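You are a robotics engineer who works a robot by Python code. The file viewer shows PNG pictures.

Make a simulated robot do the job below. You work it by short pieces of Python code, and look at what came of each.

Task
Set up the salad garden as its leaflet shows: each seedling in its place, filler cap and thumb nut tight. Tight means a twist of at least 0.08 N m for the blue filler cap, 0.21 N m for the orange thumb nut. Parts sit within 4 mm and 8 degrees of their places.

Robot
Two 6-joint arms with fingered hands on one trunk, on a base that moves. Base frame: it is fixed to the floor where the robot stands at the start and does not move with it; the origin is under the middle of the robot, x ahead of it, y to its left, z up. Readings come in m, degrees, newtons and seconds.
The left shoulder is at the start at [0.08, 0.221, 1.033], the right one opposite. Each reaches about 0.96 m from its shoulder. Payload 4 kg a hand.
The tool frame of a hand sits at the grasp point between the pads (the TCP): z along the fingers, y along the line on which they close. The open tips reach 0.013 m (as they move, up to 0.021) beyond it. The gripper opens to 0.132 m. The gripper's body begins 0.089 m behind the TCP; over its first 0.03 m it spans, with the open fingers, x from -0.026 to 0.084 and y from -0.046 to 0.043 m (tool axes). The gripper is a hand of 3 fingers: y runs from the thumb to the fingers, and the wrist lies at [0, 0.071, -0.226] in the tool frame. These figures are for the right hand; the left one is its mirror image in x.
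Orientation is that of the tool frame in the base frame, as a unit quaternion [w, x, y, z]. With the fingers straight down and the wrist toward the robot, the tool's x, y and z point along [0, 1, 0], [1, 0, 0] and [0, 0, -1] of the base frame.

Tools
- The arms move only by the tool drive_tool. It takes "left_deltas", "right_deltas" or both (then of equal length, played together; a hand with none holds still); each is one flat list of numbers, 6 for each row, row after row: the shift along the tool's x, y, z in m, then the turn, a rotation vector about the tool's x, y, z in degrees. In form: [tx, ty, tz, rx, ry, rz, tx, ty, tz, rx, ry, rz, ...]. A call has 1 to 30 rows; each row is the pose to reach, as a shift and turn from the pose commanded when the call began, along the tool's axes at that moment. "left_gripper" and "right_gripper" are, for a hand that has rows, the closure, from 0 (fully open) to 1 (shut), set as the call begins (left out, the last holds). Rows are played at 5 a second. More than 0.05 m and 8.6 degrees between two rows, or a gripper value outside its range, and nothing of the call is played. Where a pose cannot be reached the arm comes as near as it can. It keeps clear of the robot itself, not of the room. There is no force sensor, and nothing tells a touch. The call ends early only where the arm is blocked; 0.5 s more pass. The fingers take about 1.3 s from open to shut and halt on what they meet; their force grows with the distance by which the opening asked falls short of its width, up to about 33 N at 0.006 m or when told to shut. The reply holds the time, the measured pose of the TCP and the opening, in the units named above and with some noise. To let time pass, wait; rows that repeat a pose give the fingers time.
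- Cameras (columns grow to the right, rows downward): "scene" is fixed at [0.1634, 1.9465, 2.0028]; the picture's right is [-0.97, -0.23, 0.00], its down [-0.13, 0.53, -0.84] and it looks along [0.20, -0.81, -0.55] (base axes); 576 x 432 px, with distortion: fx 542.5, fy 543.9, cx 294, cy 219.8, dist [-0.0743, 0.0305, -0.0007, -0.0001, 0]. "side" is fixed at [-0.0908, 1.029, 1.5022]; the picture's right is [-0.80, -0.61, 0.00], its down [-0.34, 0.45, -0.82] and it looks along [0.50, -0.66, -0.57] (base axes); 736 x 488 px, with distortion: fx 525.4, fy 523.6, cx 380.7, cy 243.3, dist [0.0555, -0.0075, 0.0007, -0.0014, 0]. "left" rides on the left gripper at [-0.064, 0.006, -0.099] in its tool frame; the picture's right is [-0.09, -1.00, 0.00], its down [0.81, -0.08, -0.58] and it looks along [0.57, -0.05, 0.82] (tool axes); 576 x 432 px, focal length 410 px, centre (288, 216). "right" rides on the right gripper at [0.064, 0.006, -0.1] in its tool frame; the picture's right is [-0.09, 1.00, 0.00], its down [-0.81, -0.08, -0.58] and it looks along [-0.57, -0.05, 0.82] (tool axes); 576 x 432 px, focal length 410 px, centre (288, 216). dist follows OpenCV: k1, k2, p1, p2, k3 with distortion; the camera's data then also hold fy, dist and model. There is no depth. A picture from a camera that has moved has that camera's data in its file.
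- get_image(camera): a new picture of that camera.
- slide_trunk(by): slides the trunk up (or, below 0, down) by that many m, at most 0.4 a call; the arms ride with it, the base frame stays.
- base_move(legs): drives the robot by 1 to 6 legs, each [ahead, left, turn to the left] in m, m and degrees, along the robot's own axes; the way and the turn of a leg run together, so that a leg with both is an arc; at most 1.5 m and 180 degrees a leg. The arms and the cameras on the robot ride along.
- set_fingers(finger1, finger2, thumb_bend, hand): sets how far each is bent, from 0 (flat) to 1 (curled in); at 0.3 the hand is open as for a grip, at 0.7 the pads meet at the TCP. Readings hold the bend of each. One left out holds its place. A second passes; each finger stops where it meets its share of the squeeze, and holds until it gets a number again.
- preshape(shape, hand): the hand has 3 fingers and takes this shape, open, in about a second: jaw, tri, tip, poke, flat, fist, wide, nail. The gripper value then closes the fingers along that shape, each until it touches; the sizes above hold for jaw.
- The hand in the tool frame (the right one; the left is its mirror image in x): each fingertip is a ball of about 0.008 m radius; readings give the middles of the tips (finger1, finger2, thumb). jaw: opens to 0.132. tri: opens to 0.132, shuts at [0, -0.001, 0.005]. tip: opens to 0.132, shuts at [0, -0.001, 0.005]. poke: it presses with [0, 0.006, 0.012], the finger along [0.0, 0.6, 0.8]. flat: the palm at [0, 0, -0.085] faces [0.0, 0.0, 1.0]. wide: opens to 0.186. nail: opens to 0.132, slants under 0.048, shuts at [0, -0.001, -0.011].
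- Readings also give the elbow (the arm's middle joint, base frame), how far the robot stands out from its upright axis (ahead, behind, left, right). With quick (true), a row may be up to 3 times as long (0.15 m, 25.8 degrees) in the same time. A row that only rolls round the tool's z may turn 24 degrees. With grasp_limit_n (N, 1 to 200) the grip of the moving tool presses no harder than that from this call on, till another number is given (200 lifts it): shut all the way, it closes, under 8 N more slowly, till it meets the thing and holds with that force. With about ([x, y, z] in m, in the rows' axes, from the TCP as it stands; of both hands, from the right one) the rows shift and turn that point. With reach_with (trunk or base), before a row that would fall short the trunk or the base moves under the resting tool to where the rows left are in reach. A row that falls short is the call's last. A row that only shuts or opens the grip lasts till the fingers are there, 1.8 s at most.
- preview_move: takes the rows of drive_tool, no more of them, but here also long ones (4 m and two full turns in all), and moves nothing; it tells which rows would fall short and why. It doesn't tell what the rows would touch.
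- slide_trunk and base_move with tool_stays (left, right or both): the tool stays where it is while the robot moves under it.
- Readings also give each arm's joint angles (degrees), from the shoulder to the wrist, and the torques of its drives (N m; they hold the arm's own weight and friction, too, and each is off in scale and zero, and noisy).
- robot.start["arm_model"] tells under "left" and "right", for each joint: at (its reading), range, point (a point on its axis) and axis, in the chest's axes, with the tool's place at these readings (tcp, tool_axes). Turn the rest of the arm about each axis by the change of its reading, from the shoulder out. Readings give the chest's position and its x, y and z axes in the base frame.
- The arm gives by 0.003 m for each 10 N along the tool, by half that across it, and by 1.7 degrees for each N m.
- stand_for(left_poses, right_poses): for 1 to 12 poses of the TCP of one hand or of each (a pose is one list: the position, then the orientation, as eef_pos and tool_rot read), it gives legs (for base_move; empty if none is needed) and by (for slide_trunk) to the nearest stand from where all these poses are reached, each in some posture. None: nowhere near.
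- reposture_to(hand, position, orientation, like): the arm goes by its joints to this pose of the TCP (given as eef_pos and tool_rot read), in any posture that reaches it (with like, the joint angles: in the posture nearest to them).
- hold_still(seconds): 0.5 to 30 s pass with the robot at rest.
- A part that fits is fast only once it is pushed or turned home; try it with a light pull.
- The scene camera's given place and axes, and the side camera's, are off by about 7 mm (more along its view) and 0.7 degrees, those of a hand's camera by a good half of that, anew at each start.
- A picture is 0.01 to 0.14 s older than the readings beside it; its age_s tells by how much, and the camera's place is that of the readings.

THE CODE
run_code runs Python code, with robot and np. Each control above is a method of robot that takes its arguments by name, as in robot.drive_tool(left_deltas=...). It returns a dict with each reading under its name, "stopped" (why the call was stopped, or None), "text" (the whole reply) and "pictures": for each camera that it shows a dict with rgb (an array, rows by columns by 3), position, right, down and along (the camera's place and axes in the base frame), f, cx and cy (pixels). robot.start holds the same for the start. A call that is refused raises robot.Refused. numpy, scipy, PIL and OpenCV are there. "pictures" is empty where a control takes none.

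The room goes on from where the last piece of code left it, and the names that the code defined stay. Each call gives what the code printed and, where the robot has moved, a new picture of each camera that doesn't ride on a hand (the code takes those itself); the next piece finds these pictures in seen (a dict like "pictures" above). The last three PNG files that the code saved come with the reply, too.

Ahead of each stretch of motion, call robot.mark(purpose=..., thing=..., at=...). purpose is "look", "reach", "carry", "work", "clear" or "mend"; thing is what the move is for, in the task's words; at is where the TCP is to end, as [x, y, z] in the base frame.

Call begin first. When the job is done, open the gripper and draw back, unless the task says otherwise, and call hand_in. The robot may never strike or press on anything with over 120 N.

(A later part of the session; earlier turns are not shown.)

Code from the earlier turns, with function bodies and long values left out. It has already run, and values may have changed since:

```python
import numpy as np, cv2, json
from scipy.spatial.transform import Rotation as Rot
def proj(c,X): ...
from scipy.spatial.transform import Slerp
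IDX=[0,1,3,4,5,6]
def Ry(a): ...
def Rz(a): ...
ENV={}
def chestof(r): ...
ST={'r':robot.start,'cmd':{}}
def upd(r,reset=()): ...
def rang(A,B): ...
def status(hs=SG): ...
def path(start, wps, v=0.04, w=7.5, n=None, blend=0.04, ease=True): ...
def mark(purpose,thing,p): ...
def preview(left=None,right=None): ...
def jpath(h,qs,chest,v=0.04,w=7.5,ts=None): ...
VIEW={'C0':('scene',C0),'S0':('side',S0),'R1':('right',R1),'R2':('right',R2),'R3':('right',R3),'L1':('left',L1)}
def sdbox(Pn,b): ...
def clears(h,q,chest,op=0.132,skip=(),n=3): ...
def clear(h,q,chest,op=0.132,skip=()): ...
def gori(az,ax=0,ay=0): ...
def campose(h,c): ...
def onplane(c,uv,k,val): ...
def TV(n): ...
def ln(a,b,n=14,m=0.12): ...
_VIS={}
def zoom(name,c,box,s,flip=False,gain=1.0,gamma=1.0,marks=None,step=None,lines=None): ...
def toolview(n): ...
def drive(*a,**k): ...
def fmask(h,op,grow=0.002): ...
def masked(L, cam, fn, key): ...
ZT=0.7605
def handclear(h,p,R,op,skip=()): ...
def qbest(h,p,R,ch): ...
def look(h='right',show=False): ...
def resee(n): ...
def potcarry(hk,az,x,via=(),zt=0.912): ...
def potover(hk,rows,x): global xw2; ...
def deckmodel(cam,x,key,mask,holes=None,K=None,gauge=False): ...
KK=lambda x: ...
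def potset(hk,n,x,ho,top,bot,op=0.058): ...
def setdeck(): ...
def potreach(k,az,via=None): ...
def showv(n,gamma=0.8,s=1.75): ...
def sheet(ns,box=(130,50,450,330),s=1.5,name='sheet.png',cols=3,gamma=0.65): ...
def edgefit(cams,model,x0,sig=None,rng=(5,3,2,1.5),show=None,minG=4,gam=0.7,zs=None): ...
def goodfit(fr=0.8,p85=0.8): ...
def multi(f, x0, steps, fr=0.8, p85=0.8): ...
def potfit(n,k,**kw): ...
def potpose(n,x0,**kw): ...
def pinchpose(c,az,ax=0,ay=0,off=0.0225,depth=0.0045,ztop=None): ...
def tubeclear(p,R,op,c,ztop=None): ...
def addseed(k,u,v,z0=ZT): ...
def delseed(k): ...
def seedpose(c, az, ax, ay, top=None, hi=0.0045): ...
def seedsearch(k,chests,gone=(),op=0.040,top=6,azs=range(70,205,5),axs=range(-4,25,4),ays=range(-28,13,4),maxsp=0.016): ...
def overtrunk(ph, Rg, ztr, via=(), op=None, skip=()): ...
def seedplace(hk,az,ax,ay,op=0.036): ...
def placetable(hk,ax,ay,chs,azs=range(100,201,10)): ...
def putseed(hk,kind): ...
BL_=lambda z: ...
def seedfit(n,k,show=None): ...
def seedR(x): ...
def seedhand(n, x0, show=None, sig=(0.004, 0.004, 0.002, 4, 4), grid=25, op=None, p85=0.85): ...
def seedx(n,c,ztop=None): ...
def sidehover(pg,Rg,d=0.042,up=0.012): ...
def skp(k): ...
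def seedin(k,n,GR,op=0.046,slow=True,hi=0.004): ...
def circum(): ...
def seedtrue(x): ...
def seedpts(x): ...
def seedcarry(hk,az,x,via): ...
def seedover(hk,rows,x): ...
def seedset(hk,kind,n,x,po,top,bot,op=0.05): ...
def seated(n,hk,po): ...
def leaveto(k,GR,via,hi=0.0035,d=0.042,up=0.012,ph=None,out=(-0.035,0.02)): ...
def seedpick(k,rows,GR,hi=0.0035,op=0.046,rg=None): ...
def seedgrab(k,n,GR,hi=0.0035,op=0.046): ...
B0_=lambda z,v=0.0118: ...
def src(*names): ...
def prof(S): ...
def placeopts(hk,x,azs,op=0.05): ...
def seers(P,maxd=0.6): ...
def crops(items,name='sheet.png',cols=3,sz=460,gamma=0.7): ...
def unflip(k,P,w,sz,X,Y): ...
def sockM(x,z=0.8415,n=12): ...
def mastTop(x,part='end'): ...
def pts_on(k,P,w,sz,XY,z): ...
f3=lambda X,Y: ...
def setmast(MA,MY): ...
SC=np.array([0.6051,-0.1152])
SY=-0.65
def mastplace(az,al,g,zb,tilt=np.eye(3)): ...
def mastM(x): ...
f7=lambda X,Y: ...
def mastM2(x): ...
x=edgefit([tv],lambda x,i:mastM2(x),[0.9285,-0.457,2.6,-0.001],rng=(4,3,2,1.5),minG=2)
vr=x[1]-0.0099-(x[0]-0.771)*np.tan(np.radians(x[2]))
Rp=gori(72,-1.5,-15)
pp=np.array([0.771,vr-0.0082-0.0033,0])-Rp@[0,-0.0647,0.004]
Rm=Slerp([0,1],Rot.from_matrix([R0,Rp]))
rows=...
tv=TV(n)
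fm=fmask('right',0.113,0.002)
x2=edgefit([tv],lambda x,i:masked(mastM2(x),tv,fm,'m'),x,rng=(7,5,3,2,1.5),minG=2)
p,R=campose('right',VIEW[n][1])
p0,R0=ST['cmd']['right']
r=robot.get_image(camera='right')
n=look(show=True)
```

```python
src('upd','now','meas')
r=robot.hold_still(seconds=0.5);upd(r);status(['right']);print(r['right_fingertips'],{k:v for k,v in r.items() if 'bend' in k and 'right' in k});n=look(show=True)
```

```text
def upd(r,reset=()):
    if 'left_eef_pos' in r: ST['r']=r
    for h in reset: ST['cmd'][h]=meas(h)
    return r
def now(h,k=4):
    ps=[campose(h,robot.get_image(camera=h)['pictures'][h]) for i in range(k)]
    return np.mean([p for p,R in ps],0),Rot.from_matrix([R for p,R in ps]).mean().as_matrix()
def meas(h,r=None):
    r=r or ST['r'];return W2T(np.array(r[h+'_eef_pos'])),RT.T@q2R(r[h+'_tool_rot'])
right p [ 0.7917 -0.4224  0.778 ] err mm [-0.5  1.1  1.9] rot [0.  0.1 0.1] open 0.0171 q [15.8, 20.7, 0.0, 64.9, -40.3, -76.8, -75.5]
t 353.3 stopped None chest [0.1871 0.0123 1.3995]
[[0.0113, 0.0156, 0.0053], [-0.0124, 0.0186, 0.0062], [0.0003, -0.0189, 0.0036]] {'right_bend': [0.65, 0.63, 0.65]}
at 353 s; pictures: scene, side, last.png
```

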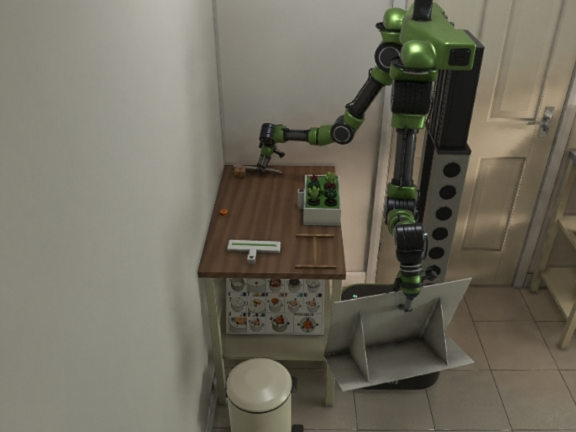

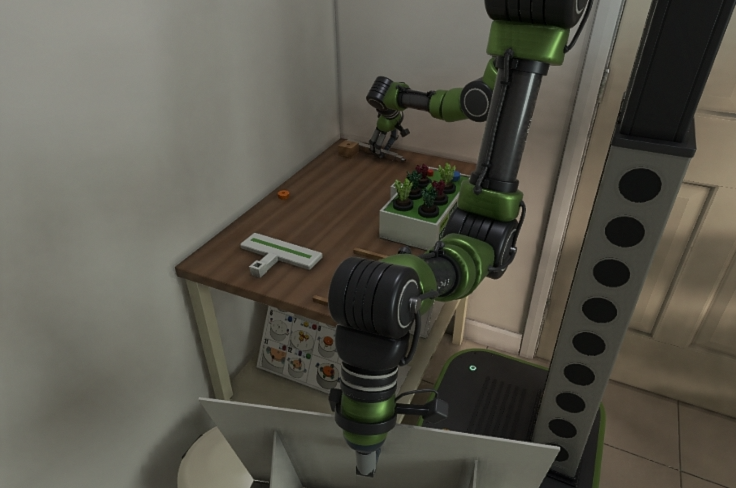

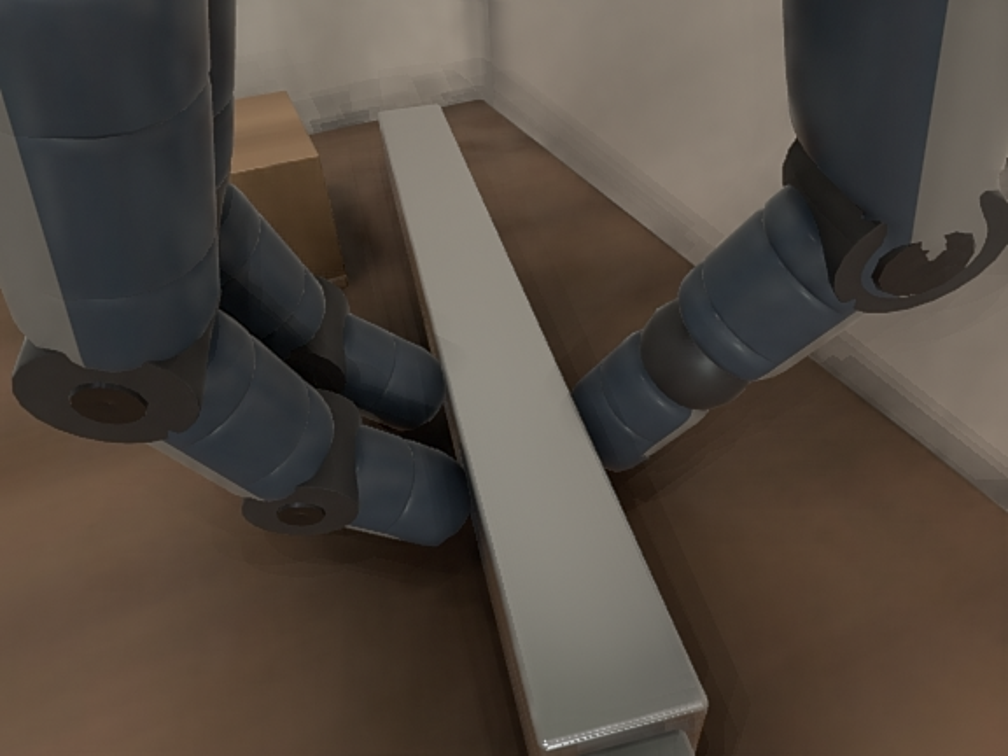

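```python
tv=TV(n);fm=fmask('right',0.018,0.001);_VIS.clear()
def mastM3(x):
    R=Rz(x[2]);w=0.0099;c=np.r_[x[:2],ZT+0.020+x[3]];L=0.1995;Q=lambda p,q,n=14,z=0:ln(c+R@np.r_[p,z],c+R@np.r_[q,z],n,0.05)
    return [Q((0,-w),(0,w),10),Q((0,-w),(-L,-w),40),Q((0,w),(-L,w),40),Q((-L,-w),(-L,w),12)]
e=[onplane(tv,f7(X,Y),2,ZT+0.019) for X,Y in((410,108),(625,722))];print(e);d=e[0]-e[1]
x=edgefit([tv],lambda x,i:mastM3(x),[e[0][0],e[0][1],np.degrees(np.arctan2(d[1],d[0])),-0.001],rng=(4,3,2,1.5),minG=2)
p,R=campose('right',VIEW[n][1]);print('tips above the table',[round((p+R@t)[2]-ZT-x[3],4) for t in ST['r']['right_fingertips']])
# mast frame: origin at the foot's centre, z toward the stud, x out of the far (table side) face
Rw=Rz(x[2])@np.array([[0,0,-1.],[0,-1,0],[-1,0,0]]).T;print(np.linalg.det(Rw))
MH=(R.T@(np.r_[x[:2],ZT+0.01+x[3]]-p),R.T@Rw);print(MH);n_mg=n
zoom('o.png',VIEW[n][1],(100,0,400,432),2.2,flip=True,gamma=0.6,lines=[np.atleast_2d(proj(tv,l)) for l in mastM3(x)]);
src('jpath','qpose','resample')
```

```text
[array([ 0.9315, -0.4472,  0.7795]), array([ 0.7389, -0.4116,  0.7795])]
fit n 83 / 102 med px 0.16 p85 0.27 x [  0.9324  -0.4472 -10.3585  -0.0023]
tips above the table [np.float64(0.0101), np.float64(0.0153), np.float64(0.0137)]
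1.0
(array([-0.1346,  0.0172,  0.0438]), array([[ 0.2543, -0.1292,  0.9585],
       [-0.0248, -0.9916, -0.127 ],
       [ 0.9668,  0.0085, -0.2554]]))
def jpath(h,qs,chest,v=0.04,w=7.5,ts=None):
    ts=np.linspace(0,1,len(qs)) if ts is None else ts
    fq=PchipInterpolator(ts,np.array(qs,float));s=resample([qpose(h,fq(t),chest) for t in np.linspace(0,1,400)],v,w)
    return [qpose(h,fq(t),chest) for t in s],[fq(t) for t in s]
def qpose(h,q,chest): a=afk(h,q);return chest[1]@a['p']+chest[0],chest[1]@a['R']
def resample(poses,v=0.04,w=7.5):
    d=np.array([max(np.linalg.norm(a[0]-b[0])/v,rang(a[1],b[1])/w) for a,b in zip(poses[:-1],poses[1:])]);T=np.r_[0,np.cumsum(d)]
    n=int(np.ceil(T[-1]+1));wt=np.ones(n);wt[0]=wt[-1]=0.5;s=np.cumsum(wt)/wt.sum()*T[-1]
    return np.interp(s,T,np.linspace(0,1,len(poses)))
at 353 s; pictures: o.png
```

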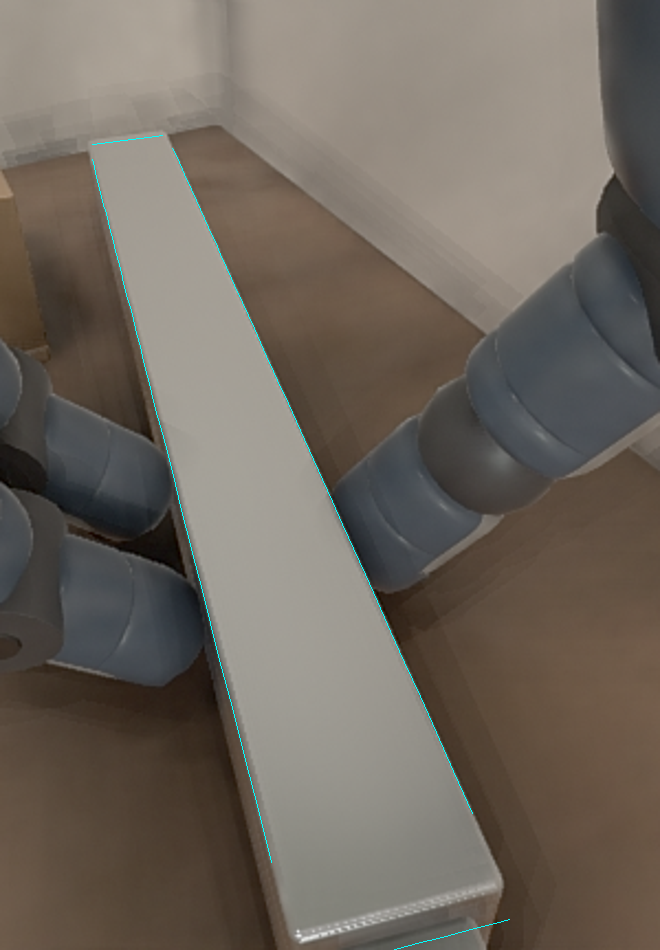

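```python
def mastP(x,R0): return np.array(x[:3]),R0@Rot.from_rotvec(np.radians(x[3:6])).as_matrix()
def mastE(p,R,w=0.0099,L=0.1995,top=True,z0=0.0):
    Q=lambda a,b,n:ln(p+R@np.array(a),p+R@np.array(b),n,0.06);f=-0.0098
    return [Q((f,-w,0),(f,w,0),12),Q((f,-w,z0),(f,-w,L),50),Q((f,w,z0),(f,w,L),50)]+([Q((f,-w,L),(f,w,L),14)] if top else [])
tt=toolview(n_mg)
# corners of the near face, picked by hand, for a start
C=np.array([[-0.0098,0.0099,0],[-0.0098,-0.0099,0],[-0.0098,0.0099,0.1995],[-0.0098,-0.0099,0.1995]])
from scipy.optimize import least_squares
print(proj(tt,C@MH[1].T+MH[0]))
uv=np.array([f7(441,105),f7(379,112),f7(706,702),f7(543,746)]);print(uv)
s=least_squares(lambda x:np.r_[(proj(tt,C@mastP(x,MH[1])[1].T+x[:3])-uv).ravel(),x[5]*0.2],np.r_[MH[0],0,0,0],x_scale=[1e-3]*3+[1]*3);print(s.x,s.fun.round(1))
_VIS.clear()
x=edgefit([tt],lambda x,i:mastE(*mastP(x,MH[1])),s.x,rng=(2.5,2,1.5),minG=2,sig=[0.005]*3+[3,3,3]);MH1=mastP(x,MH[1]);print(MH1)
print('tips in the mast frame',[(MH1[1].T@(np.array(t)-MH1[0])*1000).round(1) for t in ST['r']['right_fingertips']])
zoom('o.png',VIEW[n][1],(100,0,400,432),2.2,flip=True,gamma=0.6,lines=[np.atleast_2d(proj(tt,l)) for l in mastE(*MH1)]);
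def mastpose(M,foot,tilt=(0,0),yaw=0):
    Rw=Rot.from_rotvec(np.radians([tilt[0],tilt[1],0])).as_matrix()@Rz(SY+yaw);R=Rw@M[1].T;return np.array(foot)-R@M[0],R
ch=chestof(ST['r'])
for zb in(0.86,0.84,0.80,0.779):
    p,R=mastpose(MH1,np.r_[SC,zb]);q=qbest('right',p,R,ch);print(zb,p,q.round(0),clears('right',q,ch,0.02),clears('right',q,ch,0.045,n=1))
```

```text
[[323.4651 369.612 ]
 [358.9192 364.9013]
 [163.1843  13.9125]
 [262.798  -12.465 ]]
[[323.2143 371.2143]
 [358.6429 367.2143]
 [171.7857  30.0714]
 [264.9286   4.9286]]
[-0.1389  0.0171  0.0454 -0.0349  0.7344  0.2594] [ 0.3  0.4 -0.2 -0.4 -0.1 -0.4  0.1  0.4  0.1]
fit n 126 / 126 med px 0.16 p85 0.33 x [-0.1381  0.0177  0.0444 -0.0324  0.0798 -0.2246]
(array([-0.1381,  0.0177,  0.0444]), array([[ 0.2535, -0.1287,  0.9587],
       [-0.0208, -0.9916, -0.1276],
       [ 0.9671,  0.0124, -0.254 ]]))
tips in the mast frame [array([  0.1, -17.6, 153.4]), array([ -5.1, -17.5, 130.1]), array([ -3.7,  18. , 147.7])]
0.86 [ 0.5975 -0.1159  1.0059] [-11. -43.   0. 132.  79. -29.  24.] [(0.086, 'sBM_lv', 'finger'), (0.089, 'sBR_lv', 'finger'), (0.093, 'sFR_lv', 'finger')] [(0.087, 'sBR_lv', 'finger')]
0.84 [ 0.5975 -0.1159  0.9859] [-11. -43.   0. 128.  85. -29.  18.] [(0.069, 'sBM_lv', 'finger'), (0.069, 'sBR_lv', 'finger'), (0.073, 'sFR_lv', 'finger')] [(0.068, 'sBR_lv', 'finger')]
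0.8 [ 0.5975 -0.1159  0.9459] [-11. -41.   0. 121.  95. -29.   6.] [(0.03, 'sBR_lv', 'finger'), (0.034, 'sFR_lv', 'palm'), (0.039, 'sBM_lv', 'finger')] [(0.029, 'sBR_lv', 'finger')]
0.779 [ 0.5975 -0.1159  0.9249] [-11. -40.   0. 117. 101. -29.  -1.] [(0.009, 'sBR_lv', 'finger'), (0.013, 'sFR_lv', 'palm'), (0.021, 'sBM_lv', 'finger')] [(0.008, 'sBR_lv', 'finger')]
at 353 s; pictures: o.png
```

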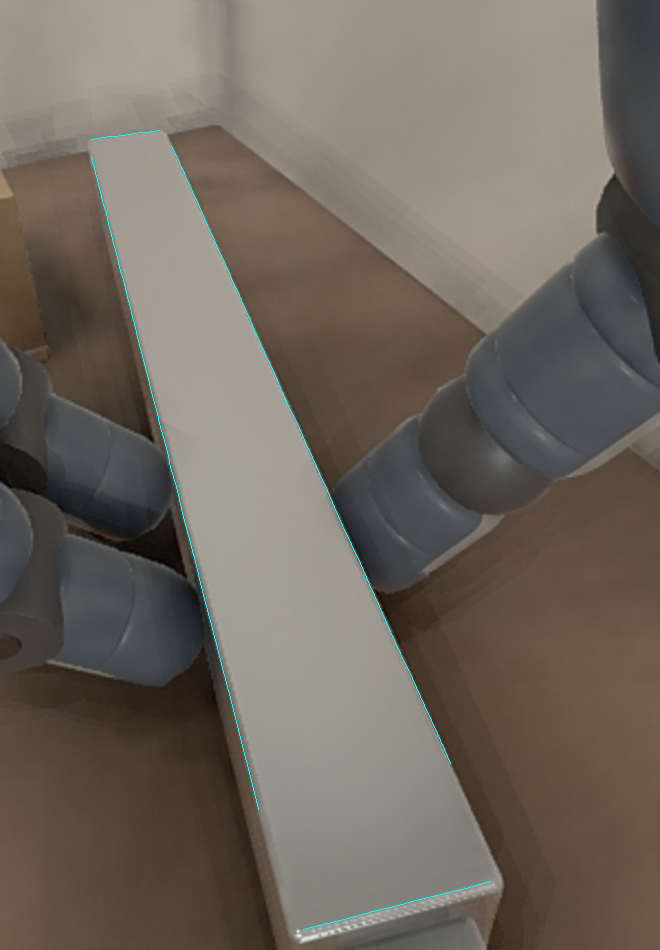

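```python
def mastpts(M):
    P=[[a*0.01,b*0.01,z] for z in np.linspace(0,0.2,11) for a in(-1,1) for b in(-1,1)]+[[0,0,0.24]];return np.array(P)@M[1].T+M[0]
def cornerpose(M,off,depth,th,sc=None,yaw=0,ztop=0.8415):
    # the foot's lowest corner (far left) lies off[] inside the socket's far left corner and depth below its rim
    sc=SC if sc is None else sc;Rw=Rot.from_rotvec(np.radians([-th,th,0])).as_matrix()@Rz(SY+yaw)
    c=np.r_[sc,ztop-depth]+Rz(SY)@[0.0103-off[0],0.0103-off[1],0];foot=c-Rw@[0.01,0.01,0];R=Rw@M[1].T;return foot-R@M[0],R
TH=6
for k in('mast','mast2'):ENV.pop(k,None)
resee(n);p0,R0=ST['cmd']['right'];q0=qbest('right',p0,R0,ch)
pH,RH=cornerpose(MH1,(0.002,0.002),-0.007,TH);qH=qbest('right',pH,RH,ch);qH2=qbest('right',pH+[0.012,-0.006,0.028],RH,ch)
q1=qbest('right',p0+[-0.008,0.008,0.035],R0,ch);q2=qbest('right',p0+[-0.045,0.05,0.12],R0@Ry(0),ch);print(q0.round(),q1.round(),q2.round(),qH2.round(),qH.round())
for ts in([0,0.06,0.2,0.95,1],):
    rows,qs=jpath('right',[q0,q1,q2,qH2,qH],ch,v=0.04,w=7.8,ts=ts)
    for (p,R),q in zip(rows,qs):
        W=mastpts(MH1)@R.T+p
        print(p.round(3),'foot',(p+R@MH1[0]).round(3),q[IDX].round(),min((round(float(sdbox(W,e).min()),3),k) for k,e in ENV.items()),clear('right',q,ch,0.02))
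print(len(rows))
```

```text
[ 16.  21.   0.  64. -41. -76. -75.] [ 15.  18.   0.  74. -40. -82. -79.] [ 11.  12.   0.  97. -40. -97. -87.] [-14. -37.   0. 138.  46. -36.  58.] [-17. -39.   0. 134.  48. -29.  54.]
[ 0.789 -0.417  0.795] foot [ 0.932 -0.444  0.788] [ 15.  20.  69. -40. -79. -77.] (0.014, 'holder') (0.028, 'rwall', 'finger')
[ 0.778 -0.407  0.831] foot [ 0.921 -0.435  0.823] [ 14.  17.  79. -40. -86. -81.] (0.019, 'holder') (0.038, 'rwall', 'finger')
[ 0.764 -0.394  0.864] foot [ 0.908 -0.422  0.856] [ 13.  15.  87. -40. -92. -84.] (0.051, 'holder') (0.052, 'rwall', 'finger')
[ 0.749 -0.374  0.894] foot [ 0.892 -0.401  0.886] [ 11.  13.  96. -40. -97. -87.] (0.081, 'holder') (0.072, 'rwall', 'finger')
[ 0.745 -0.344  0.907] foot [ 0.888 -0.37   0.915] [  9.   8. 103. -38. -96. -83.] (0.091, 'back') (0.099, 'sFR_lv', 'elbow')
[ 0.748 -0.322  0.914] foot [ 0.889 -0.353  0.937] [  8.   5. 108. -35. -95. -76.] (0.088, 'back') (0.097, 'sFR_lv', 'elbow')
[ 0.752 -0.303  0.921] foot [ 0.889 -0.34   0.957] [  7.   2. 111. -32. -93. -70.] (0.087, 'back') (0.097, 'sFR_lv', 'elbow')
[ 0.756 -0.285  0.929] foot [ 0.887 -0.331  0.975] [  6.   0. 113. -28. -91. -63.] (0.088, 'back') (0.098, 'sFR_lv', 'elbow')
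[ 0.759 -0.269  0.937] foot [ 0.882 -0.325  0.991] [  5.  -2. 115. -25. -89. -56.] (0.091, 'back') (0.101, 'sFR_lv', 'elbow')
[ 0.76  -0.254  0.946] foot [ 0.876 -0.321  1.005] [  4.  -4. 117. -21. -88. -50.] (0.096, 'back') (0.106, 'sFR_lv', 'elbow')
[ 0.761 -0.24   0.956] foot [ 0.869 -0.319  1.015] [  4.  -6. 119. -18. -86. -43.] (0.103, 'back') (0.103, 'sBR_lv', 'cam')
[ 0.76  -0.228  0.965] foot [ 0.86  -0.318  1.024] [  3.  -7. 121. -15. -84. -37.] (0.112, 'back') (0.103, 'sBR_lv', 'cam')
[ 0.758 -0.217  0.975] foot [ 0.849 -0.318  1.029] [  2.  -9. 122. -11. -82. -30.] (0.121, 'back') (0.105, 'sBR_lv', 'cam')
[ 0.755 -0.208  0.984] foot [ 0.838 -0.318  1.03 ] [  2. -11. 124.  -8. -80. -24.] (0.132, 'back') (0.11, 'sBR_lv', 'cam')
[ 0.751 -0.199  0.993] foot [ 0.827 -0.319  1.029] [  1. -12. 125.  -4. -78. -17.] (0.144, 'back') (0.112, 'sBR_lv', 'palm')
[ 0.746 -0.192  1.   ] foot [ 0.814 -0.319  1.025] [  0. -14. 126.  -1. -76. -11.] (0.156, 'back') (0.106, 'sBR_lv', 'palm')
[ 0.741 -0.185  1.007] foot [ 0.802 -0.318  1.019] [ -0. -16. 128.   2. -74.  -5.] (0.166, 'sBM_lv') (0.103, 'sBR_lv', 'palm')
[ 0.735 -0.18   1.013] foot [ 0.789 -0.315  1.009] [ -1. -17. 129.   6. -71.   1.] (0.175, 'sBM_lv') (0.101, 'sBR_lv', 'palm')
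[ 0.728 -0.174  1.018] foot [ 0.776 -0.311  0.998] [ -2. -19. 130.   9. -69.   6.] (0.177, 'sBM_lv') (0.1, 'sBR_lv', 'palm')
[ 0.721 -0.169  1.022] foot [ 0.762 -0.305  0.986] [ -2. -20. 131.  12. -67.  12.] (0.179, 'sBM_lv') (0.1, 'sBR_lv', 'palm')
[ 0.713 -0.165  1.025] foot [ 0.749 -0.296  0.972] [ -3. -22. 132.  16. -65.  18.] (0.181, 'sBM_lv') (0.102, 'sBM_lv', 'palm')
[ 0.705 -0.16   1.027] foot [ 0.735 -0.285  0.958] [ -4. -23. 133.  19. -62.  23.] (0.173, 'tankB') (0.102, 'sBM_lv', 'palm')
[ 0.697 -0.155  1.028] foot [ 0.721 -0.272  0.943] [ -4. -25. 133.  22. -60.  29.] (0.152, 'tankB') (0.102, 'sBM_lv', 'palm')
[ 0.688 -0.15   1.028] foot [ 0.707 -0.255  0.929] [ -5. -26. 134.  25. -57.  34.] (0.132, 'tankB') (0.103, 'sBM_lv', 'palm')
[ 0.679 -0.144  1.028] foot [ 0.692 -0.237  0.916] [ -6. -28. 135.  29. -55.  39.] (0.112, 'tankB') (0.106, 'sBM_lv', 'palm')
[ 0.669 -0.138  1.027] foot [ 0.676 -0.216  0.904] [ -7. -29. 136.  32. -52.  44.] (0.094, 'tankB') (0.109, 'sBM_lv', 'palm')
[ 0.658 -0.131  1.026] foot [ 0.661 -0.193  0.894] [ -8. -31. 136.  35. -49.  48.] (0.076, 'tankB') (0.114, 'sBM_lv', 'palm')
[ 0.647 -0.123  1.025] foot [ 0.644 -0.169  0.886] [-10. -33. 137.  39. -45.  53.] (0.054, 'sock') (0.117, 'sBM_lv', 'finger')
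[ 0.634 -0.115  1.024] foot [ 0.628 -0.142  0.88 ] [-12. -35. 137.  43. -41.  56.] (0.038, 'sock') (0.12, 'sBM_lv', 'finger')
[ 0.618 -0.105  1.014] foot [ 0.61  -0.118  0.869] [-15. -38. 136.  47. -33.  57.] (0.025, 'sock') (0.099, 'sBM_lv', 'finger')
[ 0.611 -0.102  0.996] foot [ 0.603 -0.117  0.851] [-17. -39. 134.  48. -29.  54.] (0.007, 'sock') (0.08, 'sBM_lv', 'finger')
31
at 353 s; pictures: none, as the robot has not moved
```

```python
Rm=Slerp([0,1],Rot.from_matrix([R0,RH]));print(rang(R0,RH))
rows=path((p0,R0),[(p0+[-0.008,0.01,0.04],R0),(np.array([0.755,-0.36,0.90]),Rm(0.1).as_matrix()),(np.array([0.69,-0.20,1.0]),Rm(0.6).as_matrix()),(pH+[0.008,-0.006,0.022],RH),(pH,RH)],v=0.042,w=8.0,blend=0.025)
for (p,R) in rows:
    q=qbest('right',p,R,ch);W=mastpts(MH1)@R.T+p
    print(p.round(3),'foot',(p+R@MH1[0]).round(3),q[IDX].round(),min((round(float(sdbox(W,e).min()),3),k) for k,e in ENV.items()),clear('right',q,ch,0.02))
print(len(rows));print(preview(None,rows))
```

```text
168.43358460561655
[ 0.788 -0.416  0.796] foot [ 0.932 -0.443  0.789] [ 15.  19.  70. -40. -80. -77.] (0.013, 'holder') (0.029, 'rwall', 'finger')
[ 0.778 -0.4    0.833] foot [ 0.921 -0.433  0.826] [ 15.  17.  79. -38. -88. -80.] (0.021, 'holder') (0.044, 'rwall', 'finger')
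[ 0.766 -0.38   0.867] foot [ 0.905 -0.424  0.859] [ 14.  16.  88. -34. -98. -79.] (0.054, 'holder') (0.065, 'rwall', 'finger')
[ 0.756 -0.36   0.897] foot [ 0.89  -0.416  0.886] [  14.   16.   94.  -31. -106.  -77.] (0.069, 'rwall') (0.084, 'rwall', 'palm')
[ 0.749 -0.344  0.91 ] foot [ 0.877 -0.412  0.895] [  15.   15.   97.  -26. -112.  -72.] (0.073, 'rwall') (0.094, 'rwall', 'palm')
[ 0.742 -0.329  0.919] foot [ 0.863 -0.409  0.899] [  15.   15.  100.  -21. -118.  -66.] (0.077, 'rwall') (0.104, 'rwall', 'palm')
[ 0.736 -0.314  0.929] foot [ 0.849 -0.403  0.903] [  16.   14.  102.  -15. -122.  -59.] (0.083, 'rwall') (0.112, 'sFR_lv', 'elbow')
[ 0.73  -0.298  0.938] foot [ 0.833 -0.396  0.905] [  17.   13.  105.   -8. -126.  -52.] (0.091, 'rwall') (0.113, 'sFR_lv', 'elbow')
[ 0.724 -0.283  0.948] foot [ 0.817 -0.388  0.906] [  17.   11.  108.   -0. -128.  -43.] (0.1, 'rwall') (0.114, 'rwall', 'wrist')
[ 0.718 -0.268  0.957] foot [ 0.801 -0.377  0.907] [  18.    9.  111.    8. -130.  -34.] (0.112, 'rwall') (0.114, 'rwall', 'wrist')
[ 0.712 -0.253  0.967] foot [ 0.784 -0.365  0.907] [  19.    7.  114.   16. -130.  -24.] (0.126, 'rwall') (0.115, 'rwall', 'wrist')
[ 0.705 -0.238  0.976] foot [ 0.767 -0.351  0.907] [  19.    5.  118.   24. -129.  -14.] (0.134, 'table') (0.119, 'rwall', 'wrist')
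[ 0.699 -0.223  0.986] foot [ 0.75  -0.335  0.907] [  19.    2.  121.   31. -127.   -4.] (0.134, 'table') (0.118, 'sBR_lv', 'finger')
[ 0.693 -0.207  0.995] foot [ 0.734 -0.316  0.907] [  19.   -1.  124.   37. -123.    5.] (0.135, 'table') (0.113, 'sBR_lv', 'finger')
[ 0.686 -0.194  1.001] foot [ 0.717 -0.298  0.903] [  19.   -5.  127.   42. -118.   12.] (0.132, 'table') (0.109, 'sBR_lv', 'finger')
[ 0.677 -0.184  1.003] foot [ 0.7   -0.281  0.896] [  18.   -9.  129.   46. -112.   17.] (0.111, 'tankB') (0.106, 'sBR_lv', 'finger')
[ 0.669 -0.173  1.005] foot [ 0.683 -0.261  0.89 ] [  18.  -14.  132.   49. -105.   22.] (0.091, 'tankB') (0.106, 'sBM_lv', 'finger')
[ 0.661 -0.162  1.007] foot [ 0.668 -0.24   0.884] [ 16. -19. 133.  51. -96.  26.] (0.075, 'tankB') (0.102, 'sBM_lv', 'finger')
[ 0.652 -0.151  1.01 ] foot [ 0.654 -0.218  0.88 ] [ 14. -24. 135.  53. -87.  30.] (0.061, 'tankB') (0.101, 'sBM_lv', 'finger')
[ 0.644 -0.14   1.012] foot [ 0.641 -0.195  0.876] [ 10. -28. 136.  54. -76.  34.] (0.049, 'tankB') (0.103, 'sBM_lv', 'finger')
[ 0.635 -0.129  1.014] foot [ 0.629 -0.171  0.874] [  4. -32. 137.  54. -63.  39.] (0.04, 'tankB') (0.106, 'sBM_lv', 'finger')
[ 0.627 -0.118  1.016] foot [ 0.619 -0.146  0.873] [ -4. -36. 137.  53. -49.  46.] (0.03, 'sock') (0.11, 'sBM_lv', 'finger')
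[ 0.618 -0.107  1.011] foot [ 0.61  -0.124  0.866] [-14. -38. 136.  48. -34.  54.] (0.022, 'sock') (0.097, 'sBM_lv', 'finger')
[ 0.611 -0.102  0.996] foot [ 0.603 -0.117  0.851] [-17. -39. 134.  48. -29.  54.] (0.007, 'sock') (0.08, 'sBM_lv', 'finger')
24
['right hand would fall short: row 6, 7, 8, 9, 10, 11, 12, 13, 14, 15, 16, 17, 18, 19, 20, 21, 22, 23, 24 (row 6: joint 5 at its end (1 is at the shoulder); short by 0.009 m and 4.0 degrees; another posture of the arm reaches the last pose; with reach_with the robot looks for a place from which the rows are in reach)']
at 353 s; pictures: scene, side
```

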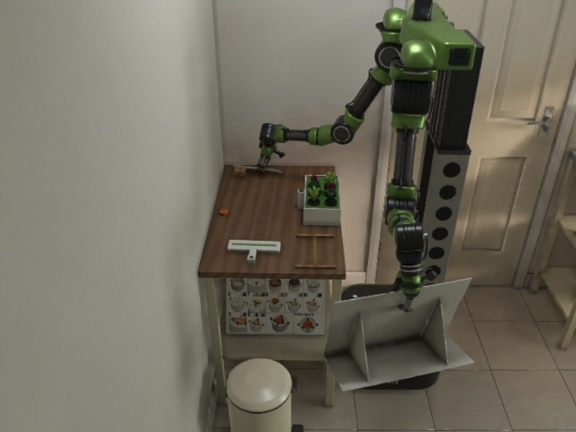

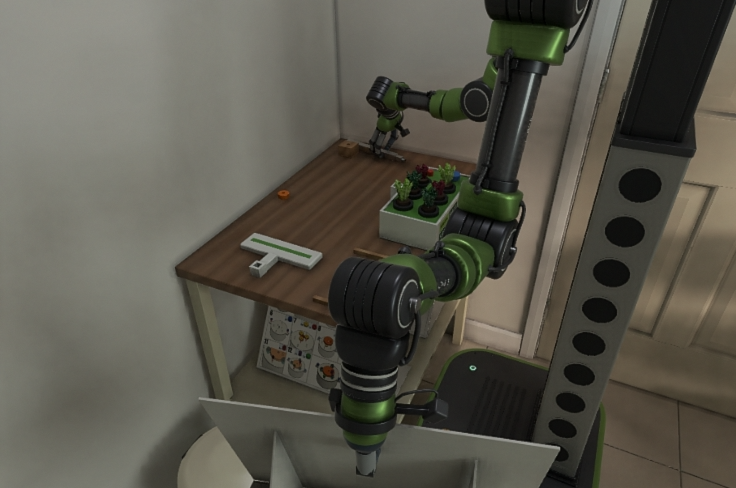

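```python
q2=qbest('right',np.array([0.76,-0.365,0.885]),R0@Rz(0),ch)*0.5+0.5*qbest('right',np.array([0.76,-0.365,0.885]),Rm(0.08).as_matrix(),ch)
qm=np.array([10,-6,0,122,14,-99,-14.])
rows,qs=jpath('right',[q0,q1,q2,qm,qH2,qH],ch,v=0.042,w=8.0,ts=[0,0.05,0.17,0.55,0.95,1])
for (p,R),q in zip(rows,qs):
    W=mastpts(MH1)@R.T+p
    print(p.round(3),'foot',(p+R@MH1[0]).round(3),q[IDX].round(),min((round(float(sdbox(W,e).min()),3),k) for k,e in ENV.items()),clear('right',q,ch,0.02))
print(len(rows),preview(None,rows),max(rang(a[1],b[1]) for a,b in zip(rows[:-1],rows[1:])))
```

```text
[ 0.788 -0.417  0.796] foot [ 0.932 -0.443  0.789] [ 15.  19.  70. -40. -79. -78.] (0.014, 'holder') (0.028, 'rwall', 'finger')
[ 0.778 -0.403  0.833] foot [ 0.921 -0.434  0.826] [ 14.  17.  79. -39. -87. -80.] (0.021, 'holder') (0.042, 'rwall', 'finger')
[ 0.765 -0.381  0.865] foot [ 0.906 -0.418  0.855] [ 13.  16.  87. -38. -96. -81.] (0.051, 'holder') (0.065, 'rwall', 'finger')
[ 0.762 -0.357  0.894] foot [ 0.903 -0.395  0.892] [ 12.  13.  96. -35. -99. -81.] (0.076, 'back') (0.087, 'rwall', 'finger')
[ 0.767 -0.336  0.908] foot [ 0.906 -0.379  0.919] [ 11.  11. 101. -30. -99. -76.] (0.072, 'back') (0.107, 'rwall', 'finger')
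[ 0.771 -0.317  0.918] foot [ 0.906 -0.369  0.938] [ 11.   9. 104. -25. -99. -70.] (0.07, 'back') (0.108, 'sFR_lv', 'elbow')
[ 0.774 -0.3    0.927] foot [ 0.904 -0.362  0.952] [ 11.   7. 107. -20. -99. -64.] (0.071, 'back') (0.107, 'sFR_lv', 'elbow')
[ 0.775 -0.284  0.935] foot [ 0.899 -0.357  0.962] [ 11.   6. 110. -15. -99. -57.] (0.075, 'back') (0.107, 'sFR_lv', 'elbow')
[ 0.775 -0.269  0.943] foot [ 0.891 -0.354  0.969] [ 11.   4. 112. -10. -99. -50.] (0.082, 'back') (0.107, 'sFR_lv', 'elbow')
[ 0.772 -0.255  0.951] foot [ 0.881 -0.351  0.971] [ 11.   2. 114.  -5. -99. -43.] (0.091, 'back') (0.108, 'sFR_lv', 'elbow')
[ 0.768 -0.243  0.957] foot [ 0.868 -0.348  0.969] [ 11.   0. 116.   0. -99. -36.] (0.103, 'back') (0.109, 'sFR_lv', 'elbow')
[ 0.761 -0.231  0.962] foot [ 0.853 -0.345  0.964] [ 10.  -1. 118.   5. -99. -29.] (0.118, 'back') (0.111, 'sFR_lv', 'elbow')
[ 0.752 -0.22   0.965] foot [ 0.834 -0.341  0.955] [ 10.  -3. 120.   9. -99. -22.] (0.136, 'back') (0.115, 'sFR_lv', 'elbow')
[ 0.74  -0.21   0.967] foot [ 0.811 -0.335  0.942] [ 10.  -6. 122.  14. -99. -14.] (0.146, 'holder') (0.118, 'sBR_lv', 'palm')
[ 0.727 -0.199  0.968] foot [ 0.787 -0.327  0.929] [  9.  -9. 124.  18. -98.  -7.] (0.148, 'holder') (0.105, 'sBR_lv', 'finger')
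[ 0.717 -0.189  0.971] foot [ 0.766 -0.317  0.919] [  8. -11. 126.  21. -95.   1.] (0.146, 'table') (0.094, 'sBR_lv', 'finger')
[ 0.709 -0.179  0.975] foot [ 0.746 -0.305  0.91 ] [  7. -14. 128.  24. -91.   9.] (0.138, 'table') (0.089, 'sBR_lv', 'finger')
[ 0.701 -0.17   0.979] foot [ 0.728 -0.292  0.903] [  5. -17. 129.  27. -86.  16.] (0.131, 'table') (0.088, 'sBR_lv', 'finger')
[ 0.694 -0.161  0.985] foot [ 0.711 -0.276  0.896] [  3. -19. 131.  29. -81.  23.] (0.119, 'tankB') (0.087, 'sBM_lv', 'finger')
[ 0.685 -0.153  0.99 ] foot [ 0.695 -0.258  0.889] [  2. -22. 132.  32. -76.  29.] (0.101, 'tankB') (0.085, 'sBM_lv', 'finger')
[ 0.677 -0.145  0.996] foot [ 0.679 -0.238  0.883] [ -0. -24. 133.  34. -70.  35.] (0.085, 'tankB') (0.087, 'sBM_lv', 'finger')
[ 0.667 -0.137  1.001] foot [ 0.665 -0.217  0.878] [ -3. -27. 134.  36. -64.  41.] (0.07, 'tankB') (0.091, 'sBM_lv', 'finger')
[ 0.657 -0.13   1.007] foot [ 0.65  -0.193  0.875] [ -5. -29. 136.  38. -57.  47.] (0.057, 'tankB') (0.098, 'sBM_lv', 'finger')
[ 0.646 -0.122  1.013] foot [ 0.637 -0.169  0.874] [ -8. -32. 136.  41. -51.  52.] (0.044, 'sock') (0.107, 'sBM_lv', 'finger')
[ 0.634 -0.115  1.019] foot [ 0.624 -0.143  0.876] [-11. -35. 137.  43. -43.  56.] (0.034, 'sock') (0.115, 'sBM_lv', 'finger')
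[ 0.618 -0.105  1.015] foot [ 0.61  -0.118  0.87 ] [-15. -38. 136.  47. -32.  57.] (0.026, 'sock') (0.1, 'sBM_lv', 'finger')
[ 0.611 -0.102  0.996] foot [ 0.603 -0.117  0.851] [-17. -39. 134.  48. -29.  54.] (0.007, 'sock') (0.08, 'sBM_lv', 'finger')
27 [] 7.850191018273317
at 353 s; pictures: scene, side
```

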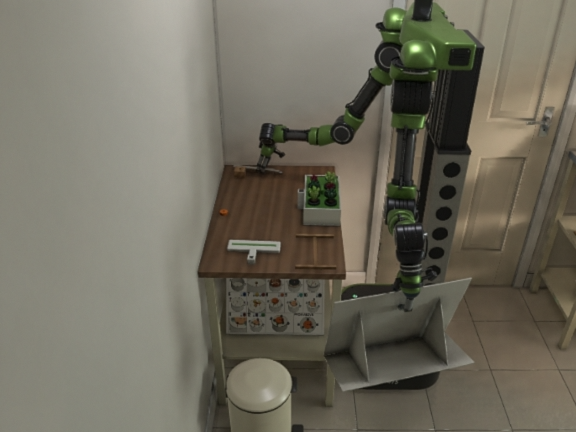

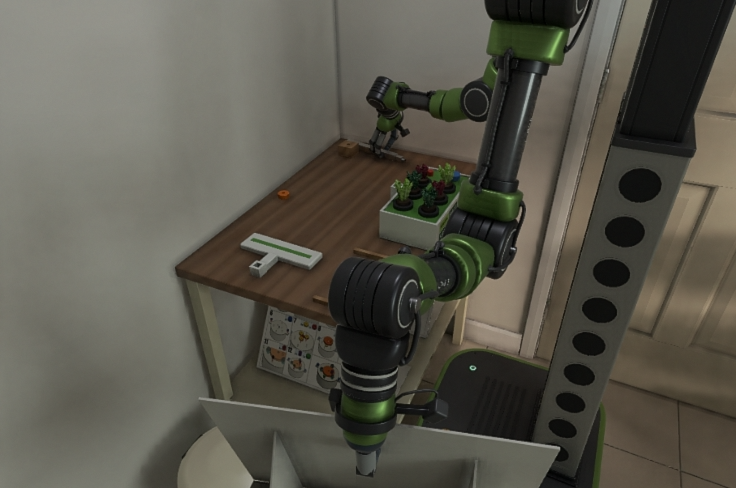

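```python
pH,RH=cornerpose(MH1,(0.002,0.002),-0.009,TH);qH=qbest('right',pH,RH,ch)
rows,qs=jpath('right',[q0,q1,q2,qm,qH2,qH],ch,v=0.042,w=8.0,ts=[0,0.05,0.17,0.55,0.95,1]);rows[-1]=(pH,RH)
mark('carry','mast',mastpose(MH1,np.r_[SC,0.78])[0])
drive(right=rows);status(['right']);print(ST['r']['right_fingertips']);n=look(show=True)
```

```text
right p [ 0.6079 -0.1028  0.9981] err mm [-3.2 -0.6  0.3] rot [ 0.3 -0.  -0.3] open 0.0176 q [-17.8, -39.6, 0.0, 134.2, 47.4, -28.6, 55.3]
t 359.3 stopped None chest [0.1863 0.0114 1.399 ]
[[0.0109, 0.0131, 0.0053], [-0.0122, 0.0175, 0.0048], [-0.0006, -0.0153, 0.0032]]
at 359 s; pictures: scene, side, last.png
```

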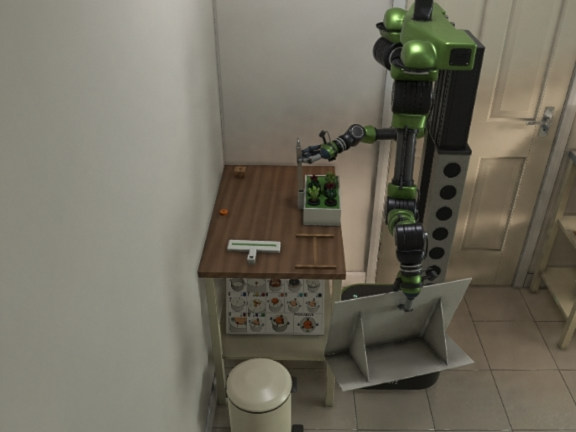

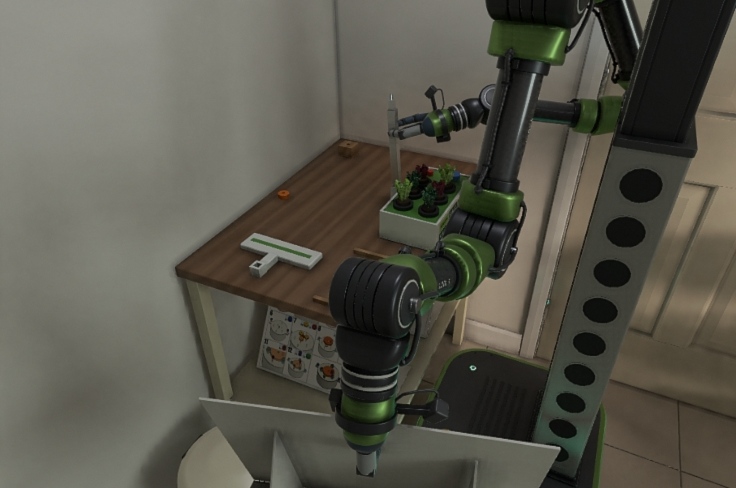

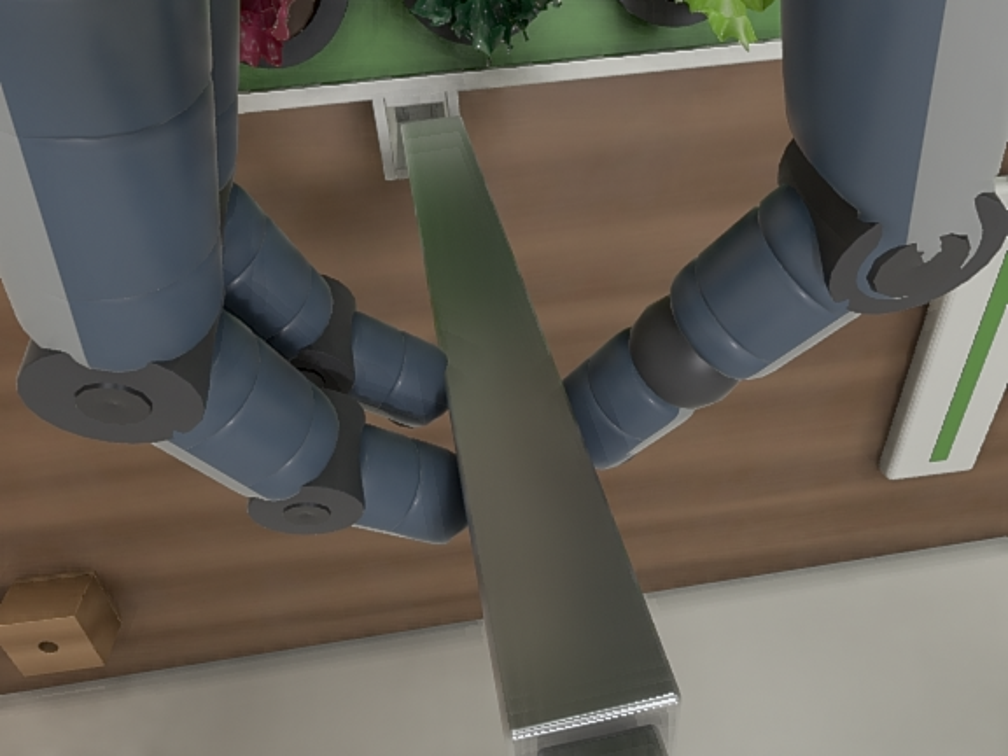

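```python
def mastfit(n,M,start=None,rng=(4,3,2,1.5),z0=0.0,foot=True,show=True):
    tt=toolview(n);x0=np.r_[M[0],0,0,0]
    if start is not None:
        uv=np.array([f7(*s) for s in start]);x0=least_squares(lambda x:np.r_[(proj(tt,C@mastP(x,M[1])[1].T+x[:3])-uv).ravel(),x[5]*0.1],x0,x_scale=[1e-3]*3+[1]*3).x
    x=edgefit([tt],lambda x,i:mastE(*mastP(x,M[1]),z0=z0)[0 if foot else 1:],x0,rng=rng,minG=1.5,sig=[0.005]*3+[3,3,3]);M1=mastP(x,M[1])
    print('tips in the mast frame',[(M1[1].T@(np.array(t)-M1[0])*1000).round(1) for t in ST['r']['right_fingertips']]);return M1
MH2=mastfit(n,MH1,[(461,116),(400,123),(677,695),(512,735)],rng=(2.5,2,1.5));print(MH2)
tt=toolview(n);L=[np.atleast_2d(proj(tt,l)) for l in mastE(*MH2)]
zoom('o.png',VIEW[n][1],(295,320,385,400),11,flip=True,gamma=0.9,lines=L);zoom('a.png',VIEW[n][1],(160,0,400,230),4,flip=True,gamma=0.7,lines=L);
```

```text
fit n 120 / 126 med px 0.29 p85 0.73 x [-0.1389  0.0111  0.0498  2.5775 -1.5659  2.7637]
tips in the mast frame [array([ -1.7, -14.7, 155.5]), array([ -8.9, -16.8, 133.2]), array([ -4.9,  14.8, 147.4])]
(array([-0.1389,  0.0111,  0.0498]), array([[ 0.2742, -0.0984,  0.9566],
       [-0.0716, -0.9941, -0.0817],
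       [ 0.959 , -0.0461, -0.2796]]))
at 359 s; pictures: o.png, a.png
```

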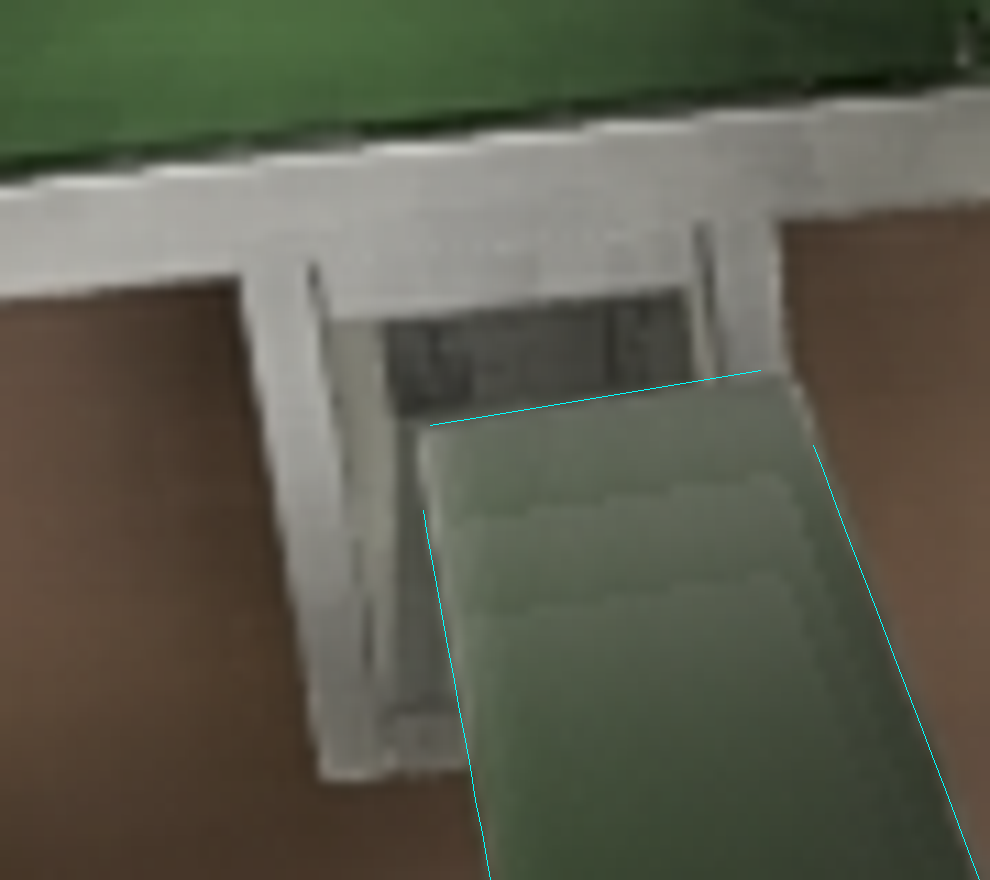

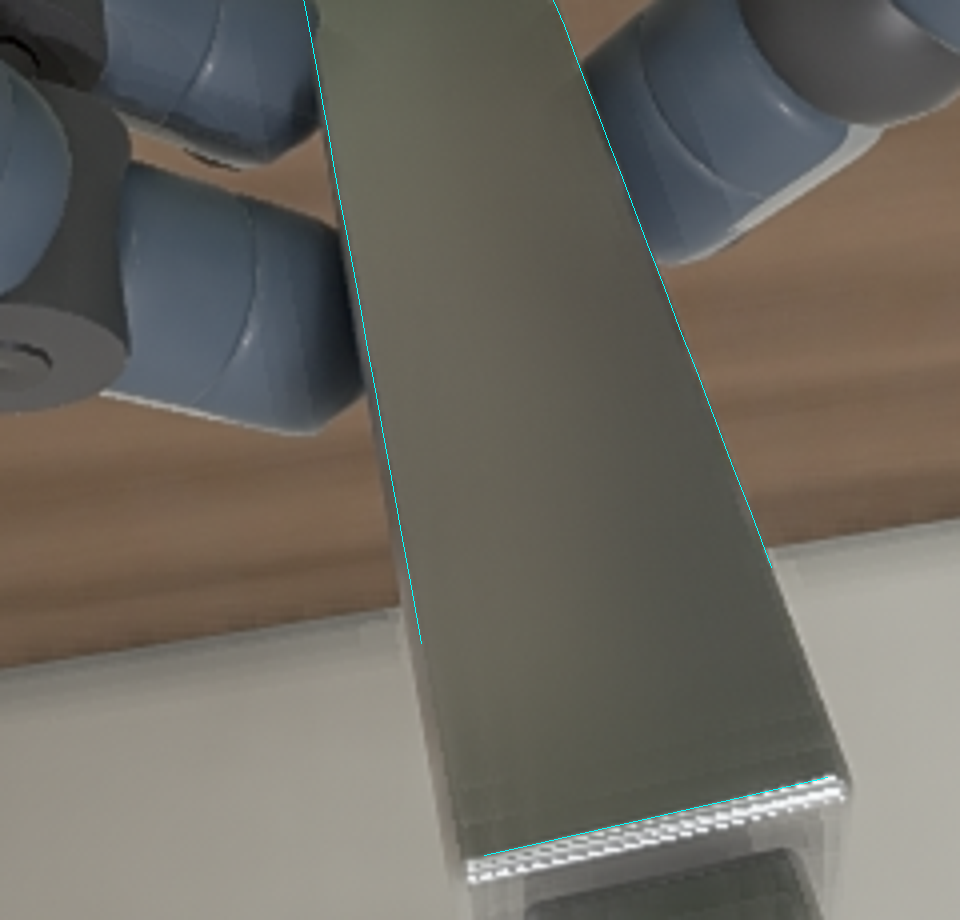

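```python
from scipy.ndimage import map_coordinates
def profile(img,q,nrm,r=6,st=0.5):
    s=np.arange(-r,r+1e-6,st);P=q[None]+s[:,None]*nrm[None]
    return s,np.stack([map_coordinates(img[...,c],[P[:,1],P[:,0]],order=1,mode='nearest') for c in range(3)],1)
img=np.asarray(VIEW[n][1]['rgb'],float)
for sy in(-1,1):
  for z in(0.01,0.04,0.08,0.11,0.172,0.19):
    a,b=[np.ravel(proj(tt,MH2[0]+MH2[1]@[-0.009,sy*0.01,zz])) for zz in(z,z+0.002)];c_=np.ravel(proj(tt,MH2[0]+MH2[1]@[-0.009,0,z]));t=(b-a)/np.linalg.norm(b-a);nr=np.array([-t[1],t[0]]);nr*=np.sign(nr@(a-c_))
    pr_=np.mean([profile(img,a+k*t,nr,5,1)[1] for k in range(-2,3)],0)
    print(sy,z,'G',pr_[:,1].round().astype(int),'R-G',(pr_[:,0]-pr_[:,1]).round().astype(int))
```

```text
-1 0.01 G [ 98 102 105 113 121  81  72  81 114 124 119] R-G [-9 -8 -7 -5 -3 -2 -2 -1  0  0  0]
-1 0.04 G [77 80 84 84 86 84 79 76 75 75 77] R-G [-12 -12 -12 -10  -6  -1   3   4   4   5   5]
-1 0.08 G [54 54 55 59 72 74 69 67 67 67 66] R-G [-11 -12 -11  -9  -4   5  14  18  20  20  20]
-1 0.11 G [57 56 55 53 52 56 64 64 63 63 63] R-G [-7 -8 -7 -5 -1  7 14 19 20 20 20]
-1 0.172 G [68 68 68 69 65 59 54 56 67 66 65] R-G [ 4  4  4  4  4  3  5 10 17 21 22]
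-1 0.19 G [ 68  69  71  71  71  76  79  82 103 123 121] R-G [3 3 3 3 4 5 6 6 6 6 5]
1 0.01 G [89 88 86 85 85 91 75 63 62 62 61] R-G [-6 -6 -6 -6 -4  0  8 14 17 18 18]
1 0.04 G [61 62 59 57 56 66 73 71 70 70 70] R-G [-6 -6 -6 -6 -3  3 11 17 19 20 20]
1 0.08 G [47 48 48 47 48 58 71 75 73 72 71] R-G [-7 -7 -7 -7 -4  2 11 18 21 21 21]
1 0.11 G [50 51 51 50 52 61 67 66 66 66 66] R-G [-5 -5 -5 -4 -1  4 12 17 19 20 20]
1 0.172 G [51 52 52 51 53 60 69 68 68 68 68] R-G [ 1  1  1  1  3  9 16 21 23 22 22]
1 0.19 G [ 52  52  53  56  58  87 145 145 142 142 142] R-G [-1 -1 -1  0  0  1  2  3  3  3  3]
at 359 s; pictures: none, as the robot has not moved
```

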